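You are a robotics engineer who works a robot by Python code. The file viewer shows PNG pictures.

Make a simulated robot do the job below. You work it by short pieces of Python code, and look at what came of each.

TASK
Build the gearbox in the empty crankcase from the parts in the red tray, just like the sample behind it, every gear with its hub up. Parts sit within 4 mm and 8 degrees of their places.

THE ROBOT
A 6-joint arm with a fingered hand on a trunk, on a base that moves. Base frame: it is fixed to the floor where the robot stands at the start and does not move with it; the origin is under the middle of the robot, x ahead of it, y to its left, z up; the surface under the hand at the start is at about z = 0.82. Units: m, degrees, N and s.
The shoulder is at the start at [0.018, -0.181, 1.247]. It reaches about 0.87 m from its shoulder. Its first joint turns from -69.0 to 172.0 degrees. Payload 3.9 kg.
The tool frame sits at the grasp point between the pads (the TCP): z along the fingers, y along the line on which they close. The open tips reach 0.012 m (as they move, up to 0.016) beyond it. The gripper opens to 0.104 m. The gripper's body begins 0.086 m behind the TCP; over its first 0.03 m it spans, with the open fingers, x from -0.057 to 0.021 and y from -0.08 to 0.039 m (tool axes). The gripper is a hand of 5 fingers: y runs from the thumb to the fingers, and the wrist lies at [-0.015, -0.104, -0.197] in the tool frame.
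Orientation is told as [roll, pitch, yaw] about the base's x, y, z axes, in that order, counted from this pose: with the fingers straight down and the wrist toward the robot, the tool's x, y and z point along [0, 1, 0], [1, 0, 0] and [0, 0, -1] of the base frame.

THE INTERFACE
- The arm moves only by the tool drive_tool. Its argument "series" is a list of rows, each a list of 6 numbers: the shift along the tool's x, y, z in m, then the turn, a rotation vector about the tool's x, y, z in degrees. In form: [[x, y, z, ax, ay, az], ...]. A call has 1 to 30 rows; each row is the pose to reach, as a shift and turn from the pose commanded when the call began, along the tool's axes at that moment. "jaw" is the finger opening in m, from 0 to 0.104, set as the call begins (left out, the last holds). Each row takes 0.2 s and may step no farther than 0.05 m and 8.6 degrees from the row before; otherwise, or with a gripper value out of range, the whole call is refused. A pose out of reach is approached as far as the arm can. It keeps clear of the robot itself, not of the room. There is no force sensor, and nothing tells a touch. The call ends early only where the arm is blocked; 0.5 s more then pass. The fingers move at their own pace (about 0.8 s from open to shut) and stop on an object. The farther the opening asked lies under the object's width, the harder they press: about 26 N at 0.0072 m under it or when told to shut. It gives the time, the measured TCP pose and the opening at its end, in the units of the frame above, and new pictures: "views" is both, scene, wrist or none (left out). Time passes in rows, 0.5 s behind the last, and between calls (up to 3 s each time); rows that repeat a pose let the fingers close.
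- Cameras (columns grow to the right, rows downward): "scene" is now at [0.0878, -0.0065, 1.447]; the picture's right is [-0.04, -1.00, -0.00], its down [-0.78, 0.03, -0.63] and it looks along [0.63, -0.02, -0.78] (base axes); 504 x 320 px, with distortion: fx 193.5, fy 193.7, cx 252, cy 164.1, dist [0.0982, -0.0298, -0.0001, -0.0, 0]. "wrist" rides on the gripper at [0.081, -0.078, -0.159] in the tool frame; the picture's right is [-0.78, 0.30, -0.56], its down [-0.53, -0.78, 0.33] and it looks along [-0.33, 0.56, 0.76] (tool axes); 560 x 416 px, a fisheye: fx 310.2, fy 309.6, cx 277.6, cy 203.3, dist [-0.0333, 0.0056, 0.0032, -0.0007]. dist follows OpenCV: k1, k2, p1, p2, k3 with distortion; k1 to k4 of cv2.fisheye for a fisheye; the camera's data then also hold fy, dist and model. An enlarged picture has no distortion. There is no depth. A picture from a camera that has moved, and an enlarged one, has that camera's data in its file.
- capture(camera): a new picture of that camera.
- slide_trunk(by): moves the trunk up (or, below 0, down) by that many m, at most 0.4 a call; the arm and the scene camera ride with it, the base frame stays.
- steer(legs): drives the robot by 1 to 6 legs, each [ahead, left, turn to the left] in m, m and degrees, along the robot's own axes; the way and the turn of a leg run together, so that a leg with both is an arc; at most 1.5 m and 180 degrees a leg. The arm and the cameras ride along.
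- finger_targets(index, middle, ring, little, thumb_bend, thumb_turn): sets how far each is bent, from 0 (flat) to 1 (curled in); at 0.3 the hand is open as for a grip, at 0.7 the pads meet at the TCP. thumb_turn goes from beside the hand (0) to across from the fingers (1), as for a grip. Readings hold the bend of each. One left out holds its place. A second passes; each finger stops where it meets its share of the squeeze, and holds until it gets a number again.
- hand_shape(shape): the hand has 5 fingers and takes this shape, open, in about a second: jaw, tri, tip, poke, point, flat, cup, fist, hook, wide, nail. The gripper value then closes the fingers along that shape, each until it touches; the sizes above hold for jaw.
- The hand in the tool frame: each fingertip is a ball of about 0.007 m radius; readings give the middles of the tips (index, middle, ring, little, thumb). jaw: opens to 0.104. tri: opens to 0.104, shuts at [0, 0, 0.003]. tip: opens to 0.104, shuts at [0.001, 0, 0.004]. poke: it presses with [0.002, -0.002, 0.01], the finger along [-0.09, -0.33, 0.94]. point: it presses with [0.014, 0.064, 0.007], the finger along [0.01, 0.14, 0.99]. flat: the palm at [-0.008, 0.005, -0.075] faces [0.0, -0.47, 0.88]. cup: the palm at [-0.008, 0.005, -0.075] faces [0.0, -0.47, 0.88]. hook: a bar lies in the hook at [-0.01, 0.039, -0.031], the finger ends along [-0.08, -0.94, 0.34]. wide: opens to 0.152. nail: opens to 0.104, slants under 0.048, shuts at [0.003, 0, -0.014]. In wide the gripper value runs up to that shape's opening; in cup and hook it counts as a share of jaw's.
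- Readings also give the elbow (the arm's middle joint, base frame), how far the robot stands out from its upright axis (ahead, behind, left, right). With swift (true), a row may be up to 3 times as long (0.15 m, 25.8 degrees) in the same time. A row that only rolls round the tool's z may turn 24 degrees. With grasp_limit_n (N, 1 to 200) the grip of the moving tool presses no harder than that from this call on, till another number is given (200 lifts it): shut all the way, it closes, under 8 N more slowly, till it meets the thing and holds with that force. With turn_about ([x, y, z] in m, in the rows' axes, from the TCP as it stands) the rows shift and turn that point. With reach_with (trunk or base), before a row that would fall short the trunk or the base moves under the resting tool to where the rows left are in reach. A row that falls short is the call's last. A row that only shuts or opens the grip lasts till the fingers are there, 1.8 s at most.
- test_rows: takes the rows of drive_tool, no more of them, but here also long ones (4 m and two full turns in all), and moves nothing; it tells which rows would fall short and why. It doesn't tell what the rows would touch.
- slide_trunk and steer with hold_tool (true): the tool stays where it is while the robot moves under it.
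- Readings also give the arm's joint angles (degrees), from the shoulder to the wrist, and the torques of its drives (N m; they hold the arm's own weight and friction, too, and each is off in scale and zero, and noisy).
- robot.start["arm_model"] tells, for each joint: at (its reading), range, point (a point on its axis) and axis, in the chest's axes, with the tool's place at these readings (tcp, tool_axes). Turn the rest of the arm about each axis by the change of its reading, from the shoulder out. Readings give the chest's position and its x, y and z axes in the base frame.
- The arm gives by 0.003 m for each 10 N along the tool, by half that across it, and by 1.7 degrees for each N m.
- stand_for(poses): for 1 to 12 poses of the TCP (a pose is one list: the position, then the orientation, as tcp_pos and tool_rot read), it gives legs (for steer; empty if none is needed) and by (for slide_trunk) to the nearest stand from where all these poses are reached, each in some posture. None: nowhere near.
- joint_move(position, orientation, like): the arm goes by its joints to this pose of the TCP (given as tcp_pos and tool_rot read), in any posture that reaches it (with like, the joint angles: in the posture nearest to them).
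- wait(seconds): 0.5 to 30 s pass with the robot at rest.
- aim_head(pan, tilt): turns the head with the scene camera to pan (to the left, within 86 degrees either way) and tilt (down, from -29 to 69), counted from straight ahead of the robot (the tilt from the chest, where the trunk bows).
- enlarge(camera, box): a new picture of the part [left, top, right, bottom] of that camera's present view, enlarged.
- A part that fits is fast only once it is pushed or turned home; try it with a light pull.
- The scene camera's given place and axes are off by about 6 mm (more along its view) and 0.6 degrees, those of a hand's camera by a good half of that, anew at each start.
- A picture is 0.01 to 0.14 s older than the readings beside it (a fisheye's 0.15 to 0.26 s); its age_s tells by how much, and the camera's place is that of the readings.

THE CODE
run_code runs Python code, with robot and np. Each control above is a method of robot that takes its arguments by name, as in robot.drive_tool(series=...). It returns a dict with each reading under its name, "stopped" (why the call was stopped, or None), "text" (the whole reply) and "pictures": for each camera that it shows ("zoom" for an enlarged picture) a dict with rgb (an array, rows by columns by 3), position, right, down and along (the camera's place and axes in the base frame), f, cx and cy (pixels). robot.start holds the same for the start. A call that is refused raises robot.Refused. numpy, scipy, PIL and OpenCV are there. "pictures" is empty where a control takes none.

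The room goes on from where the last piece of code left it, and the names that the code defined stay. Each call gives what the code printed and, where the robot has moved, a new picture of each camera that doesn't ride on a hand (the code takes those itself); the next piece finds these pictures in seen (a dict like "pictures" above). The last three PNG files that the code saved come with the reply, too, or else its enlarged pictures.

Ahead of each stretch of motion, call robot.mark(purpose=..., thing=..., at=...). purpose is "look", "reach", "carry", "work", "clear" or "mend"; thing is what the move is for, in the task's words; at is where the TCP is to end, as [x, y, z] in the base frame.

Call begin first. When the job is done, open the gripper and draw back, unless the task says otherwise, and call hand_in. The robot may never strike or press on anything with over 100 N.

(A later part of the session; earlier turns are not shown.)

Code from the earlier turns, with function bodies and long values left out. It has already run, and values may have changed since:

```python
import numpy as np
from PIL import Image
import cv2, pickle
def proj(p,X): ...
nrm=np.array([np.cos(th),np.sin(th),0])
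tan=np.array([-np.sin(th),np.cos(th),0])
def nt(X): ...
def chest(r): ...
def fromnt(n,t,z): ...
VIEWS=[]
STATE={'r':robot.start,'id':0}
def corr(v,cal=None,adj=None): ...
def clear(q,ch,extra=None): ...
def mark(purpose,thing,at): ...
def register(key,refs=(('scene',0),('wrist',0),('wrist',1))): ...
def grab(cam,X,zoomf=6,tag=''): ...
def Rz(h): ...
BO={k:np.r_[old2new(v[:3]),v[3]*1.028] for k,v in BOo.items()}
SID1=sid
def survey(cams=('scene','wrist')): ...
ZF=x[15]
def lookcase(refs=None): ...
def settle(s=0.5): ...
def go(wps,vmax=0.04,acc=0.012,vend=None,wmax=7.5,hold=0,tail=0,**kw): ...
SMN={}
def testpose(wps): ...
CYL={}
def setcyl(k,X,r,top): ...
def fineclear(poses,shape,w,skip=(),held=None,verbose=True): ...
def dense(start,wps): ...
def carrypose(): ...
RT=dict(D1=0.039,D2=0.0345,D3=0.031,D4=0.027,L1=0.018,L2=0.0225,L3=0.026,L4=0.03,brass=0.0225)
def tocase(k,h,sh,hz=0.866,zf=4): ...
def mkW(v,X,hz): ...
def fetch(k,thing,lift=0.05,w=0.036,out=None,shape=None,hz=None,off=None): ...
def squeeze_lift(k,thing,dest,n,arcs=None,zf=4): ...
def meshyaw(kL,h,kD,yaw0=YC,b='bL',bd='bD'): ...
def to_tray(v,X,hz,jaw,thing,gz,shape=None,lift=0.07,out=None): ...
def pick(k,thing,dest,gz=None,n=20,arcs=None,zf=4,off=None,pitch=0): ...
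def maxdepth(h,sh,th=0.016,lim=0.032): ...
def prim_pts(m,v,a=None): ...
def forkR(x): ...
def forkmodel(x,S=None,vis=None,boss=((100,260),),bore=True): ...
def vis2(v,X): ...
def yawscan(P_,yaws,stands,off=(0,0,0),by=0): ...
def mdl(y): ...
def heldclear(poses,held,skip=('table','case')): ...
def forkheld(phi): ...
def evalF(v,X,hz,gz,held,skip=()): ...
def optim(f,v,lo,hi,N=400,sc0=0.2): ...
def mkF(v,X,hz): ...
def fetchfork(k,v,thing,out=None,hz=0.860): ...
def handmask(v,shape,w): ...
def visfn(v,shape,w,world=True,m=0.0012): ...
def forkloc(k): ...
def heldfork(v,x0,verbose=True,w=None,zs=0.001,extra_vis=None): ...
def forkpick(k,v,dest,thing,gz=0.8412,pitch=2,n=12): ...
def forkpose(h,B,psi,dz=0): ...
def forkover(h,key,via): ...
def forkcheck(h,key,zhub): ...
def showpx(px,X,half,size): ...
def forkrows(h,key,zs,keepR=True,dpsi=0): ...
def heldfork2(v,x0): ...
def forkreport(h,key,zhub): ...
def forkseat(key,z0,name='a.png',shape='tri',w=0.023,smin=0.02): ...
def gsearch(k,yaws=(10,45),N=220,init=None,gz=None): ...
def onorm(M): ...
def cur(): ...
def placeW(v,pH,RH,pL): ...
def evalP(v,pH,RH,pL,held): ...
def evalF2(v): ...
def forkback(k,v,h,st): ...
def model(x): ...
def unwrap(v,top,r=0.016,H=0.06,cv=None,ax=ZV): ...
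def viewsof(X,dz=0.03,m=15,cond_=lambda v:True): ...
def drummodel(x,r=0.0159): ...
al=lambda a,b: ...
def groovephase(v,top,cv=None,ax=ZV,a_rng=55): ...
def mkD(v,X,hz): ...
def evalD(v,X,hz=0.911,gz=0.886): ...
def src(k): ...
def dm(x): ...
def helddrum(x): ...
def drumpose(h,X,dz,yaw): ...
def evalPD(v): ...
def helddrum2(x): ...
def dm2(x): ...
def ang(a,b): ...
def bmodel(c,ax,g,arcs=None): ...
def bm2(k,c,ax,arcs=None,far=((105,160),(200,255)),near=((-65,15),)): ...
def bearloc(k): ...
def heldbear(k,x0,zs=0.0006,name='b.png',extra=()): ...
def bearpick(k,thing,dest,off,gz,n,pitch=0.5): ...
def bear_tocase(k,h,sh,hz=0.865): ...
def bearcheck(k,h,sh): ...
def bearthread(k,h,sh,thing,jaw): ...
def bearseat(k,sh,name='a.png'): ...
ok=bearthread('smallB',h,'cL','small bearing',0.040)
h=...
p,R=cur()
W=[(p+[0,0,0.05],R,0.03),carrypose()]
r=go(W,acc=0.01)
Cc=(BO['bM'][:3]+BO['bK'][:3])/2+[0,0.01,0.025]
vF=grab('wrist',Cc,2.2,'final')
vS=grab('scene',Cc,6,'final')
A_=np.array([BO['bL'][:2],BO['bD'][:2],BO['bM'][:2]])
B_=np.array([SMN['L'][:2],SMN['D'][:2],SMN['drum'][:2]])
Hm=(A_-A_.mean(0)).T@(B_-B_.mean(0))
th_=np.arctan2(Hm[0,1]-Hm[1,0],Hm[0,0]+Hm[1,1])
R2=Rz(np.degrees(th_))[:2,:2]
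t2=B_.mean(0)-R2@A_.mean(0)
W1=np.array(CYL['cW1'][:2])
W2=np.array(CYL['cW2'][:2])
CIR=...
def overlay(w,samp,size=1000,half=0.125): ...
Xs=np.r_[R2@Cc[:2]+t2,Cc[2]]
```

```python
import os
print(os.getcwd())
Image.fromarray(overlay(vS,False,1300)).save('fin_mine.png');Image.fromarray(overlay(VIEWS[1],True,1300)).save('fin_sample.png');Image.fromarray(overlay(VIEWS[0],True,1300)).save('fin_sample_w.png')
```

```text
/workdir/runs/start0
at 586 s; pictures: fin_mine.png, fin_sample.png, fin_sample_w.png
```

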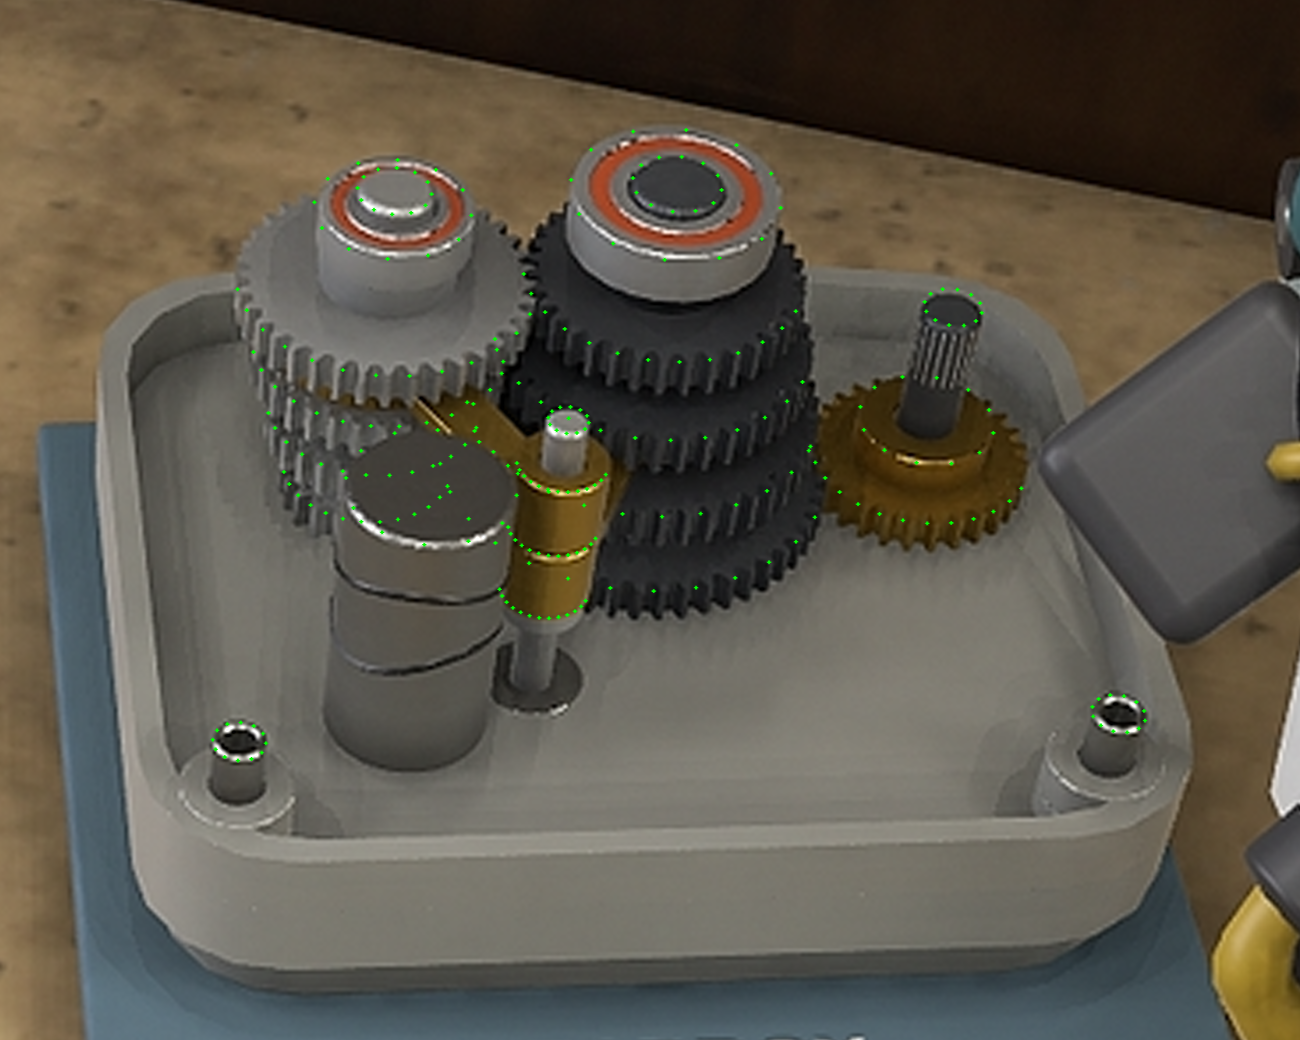

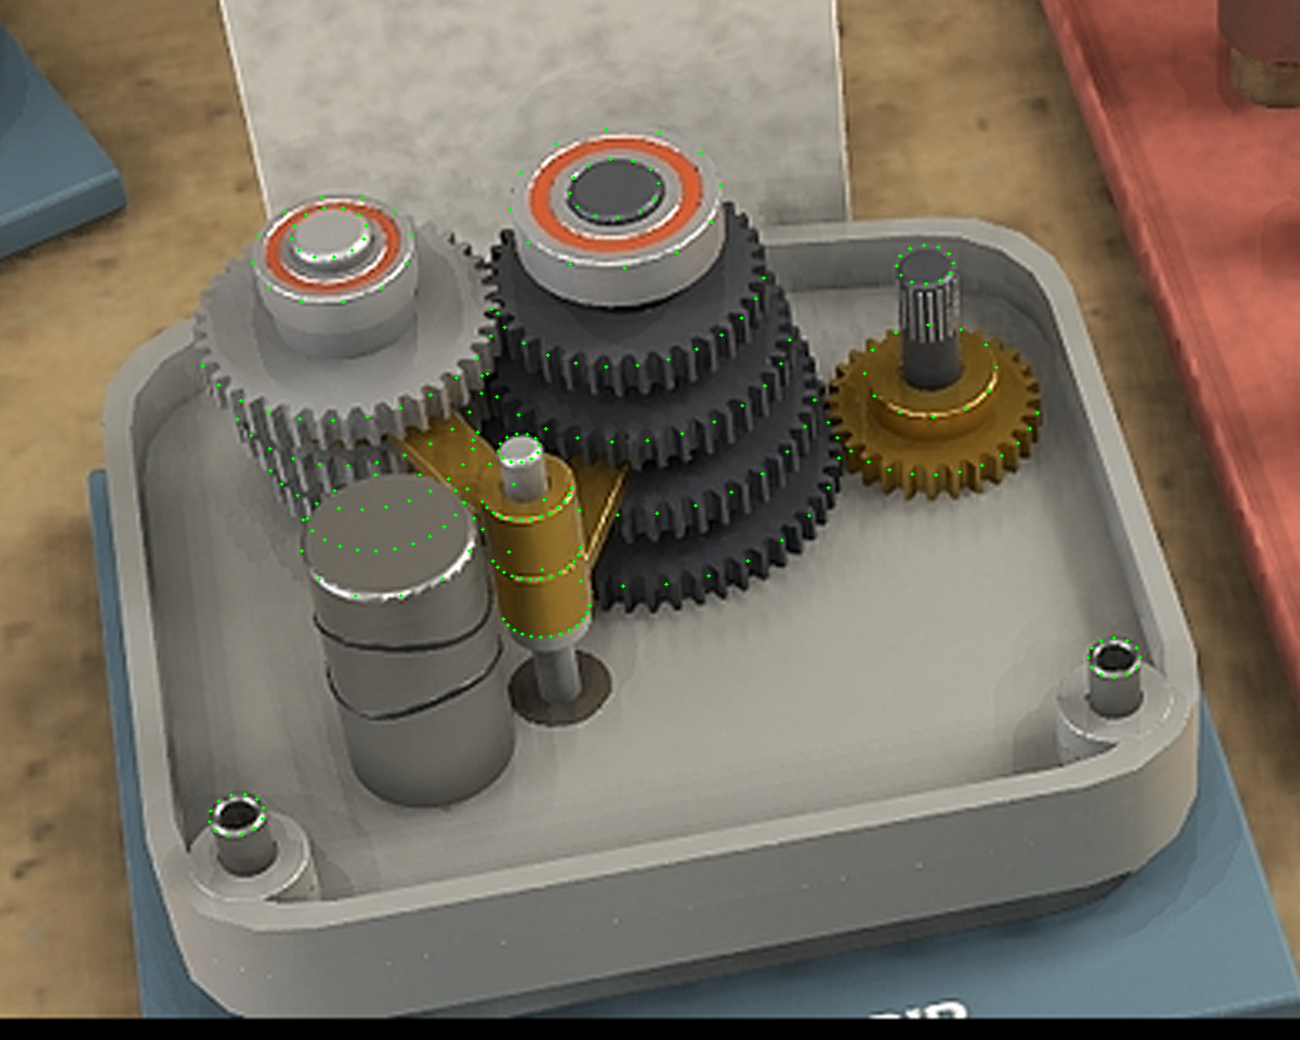

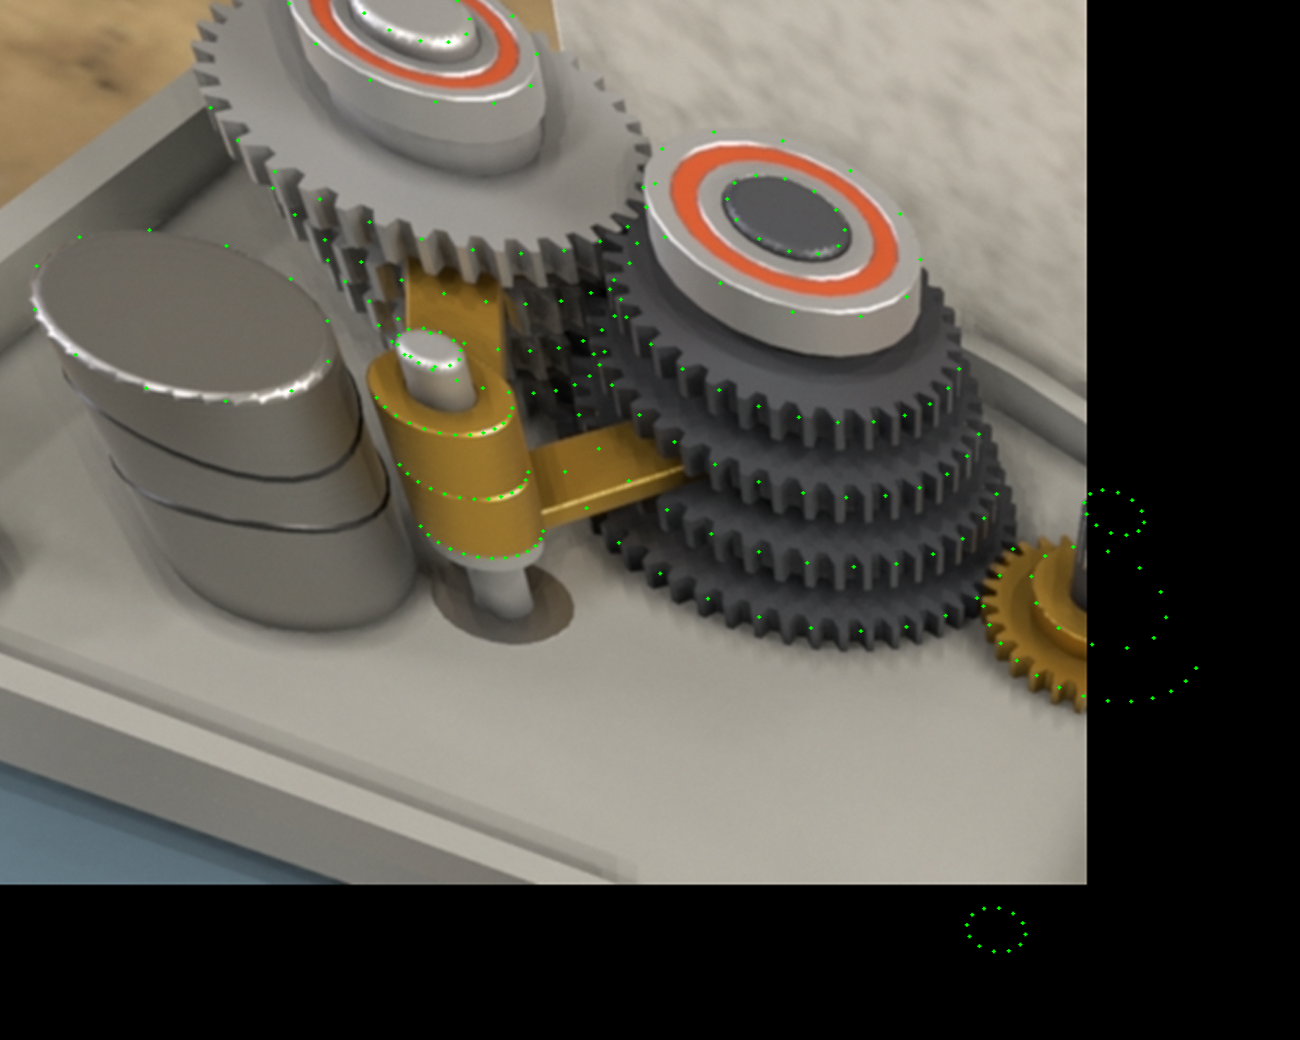

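```python
def topmap(vs,z=0.83,res=0.0012):
    nn,tt=np.meshgrid(np.arange(1.09,0.46,-res),np.arange(0.45,-0.75,-res),indexing='ij');P_=nn[...,None]*nrm+tt[...,None]*tan;P_[...,2]=z;out=np.zeros((*nn.shape,3),np.uint8)
    for w in sorted(vs,key=lambda w:w['f']):
        u=proj(corr(w),P_.reshape(-1,3)).reshape(*nn.shape,2).astype(np.float32);H_,W_=w['rgb'].shape[:2];ok=(u[...,0]>1)&(u[...,0]<W_-2)&(u[...,1]>1)&(u[...,1]<H_-2)
        out[ok]=cv2.remap(w['rgb'],u[...,0],u[...,1],cv2.INTER_CUBIC)[ok]
    return out
now=[grab('scene',fromnt(n_,t_,0.83),2.5,'final') for n_,t_ in ((0.75,0.2),(0.75,-0.15),(0.8,-0.45))]
old=[w for w in VIEWS if w['cam']=='scene' and w['sid']==0]
Image.fromarray(np.vstack([topmap(old),topmap(now)])).save('fin_bench.png')
print(STATE['r']['grip_width'],nt(cur()[0]),clear(STATE['r']['joint angles'],chest(STATE['r'])))
```

```text
0.0415 [0.6899 0.0609 1.042 ] (0.086, 'elbow', 'sample')
at 586 s; pictures: fin_bench.png
```

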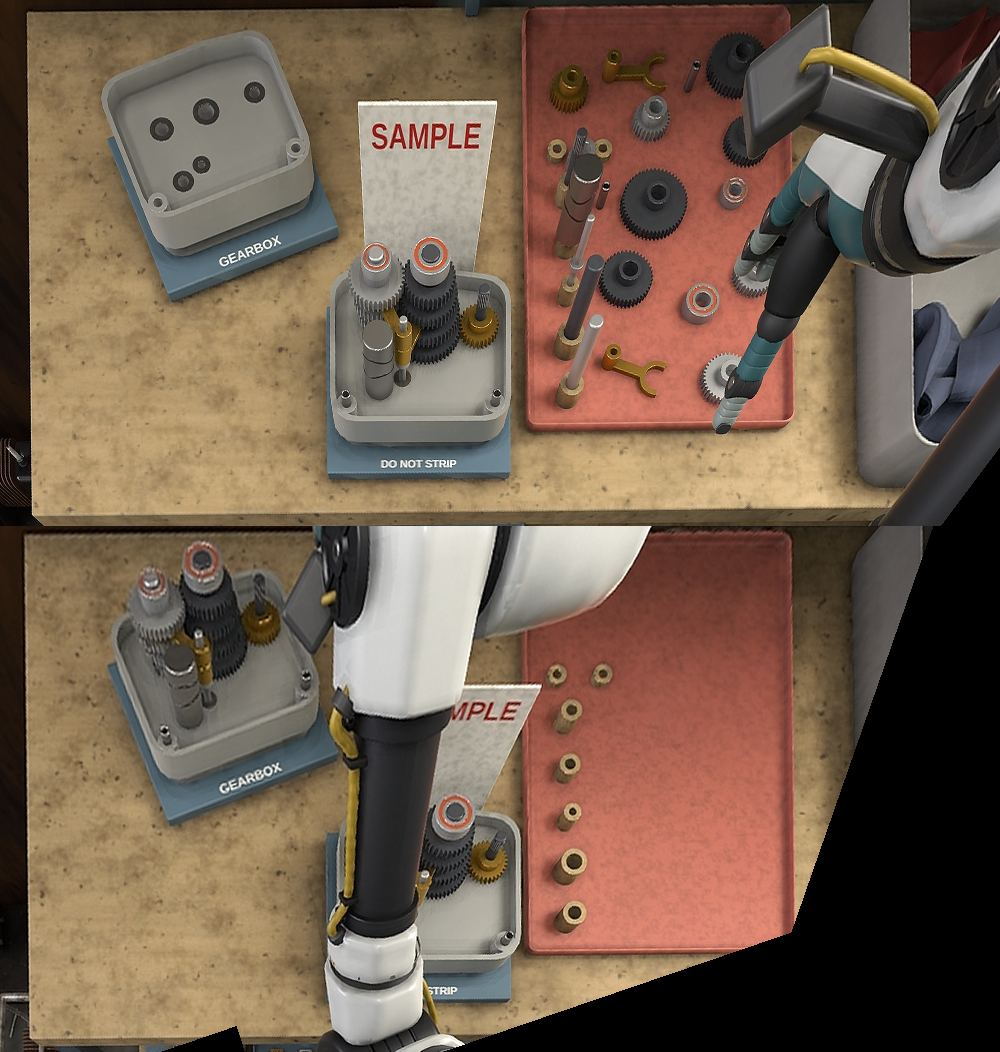

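Request:
hand_in()

```text
Handed in.
```

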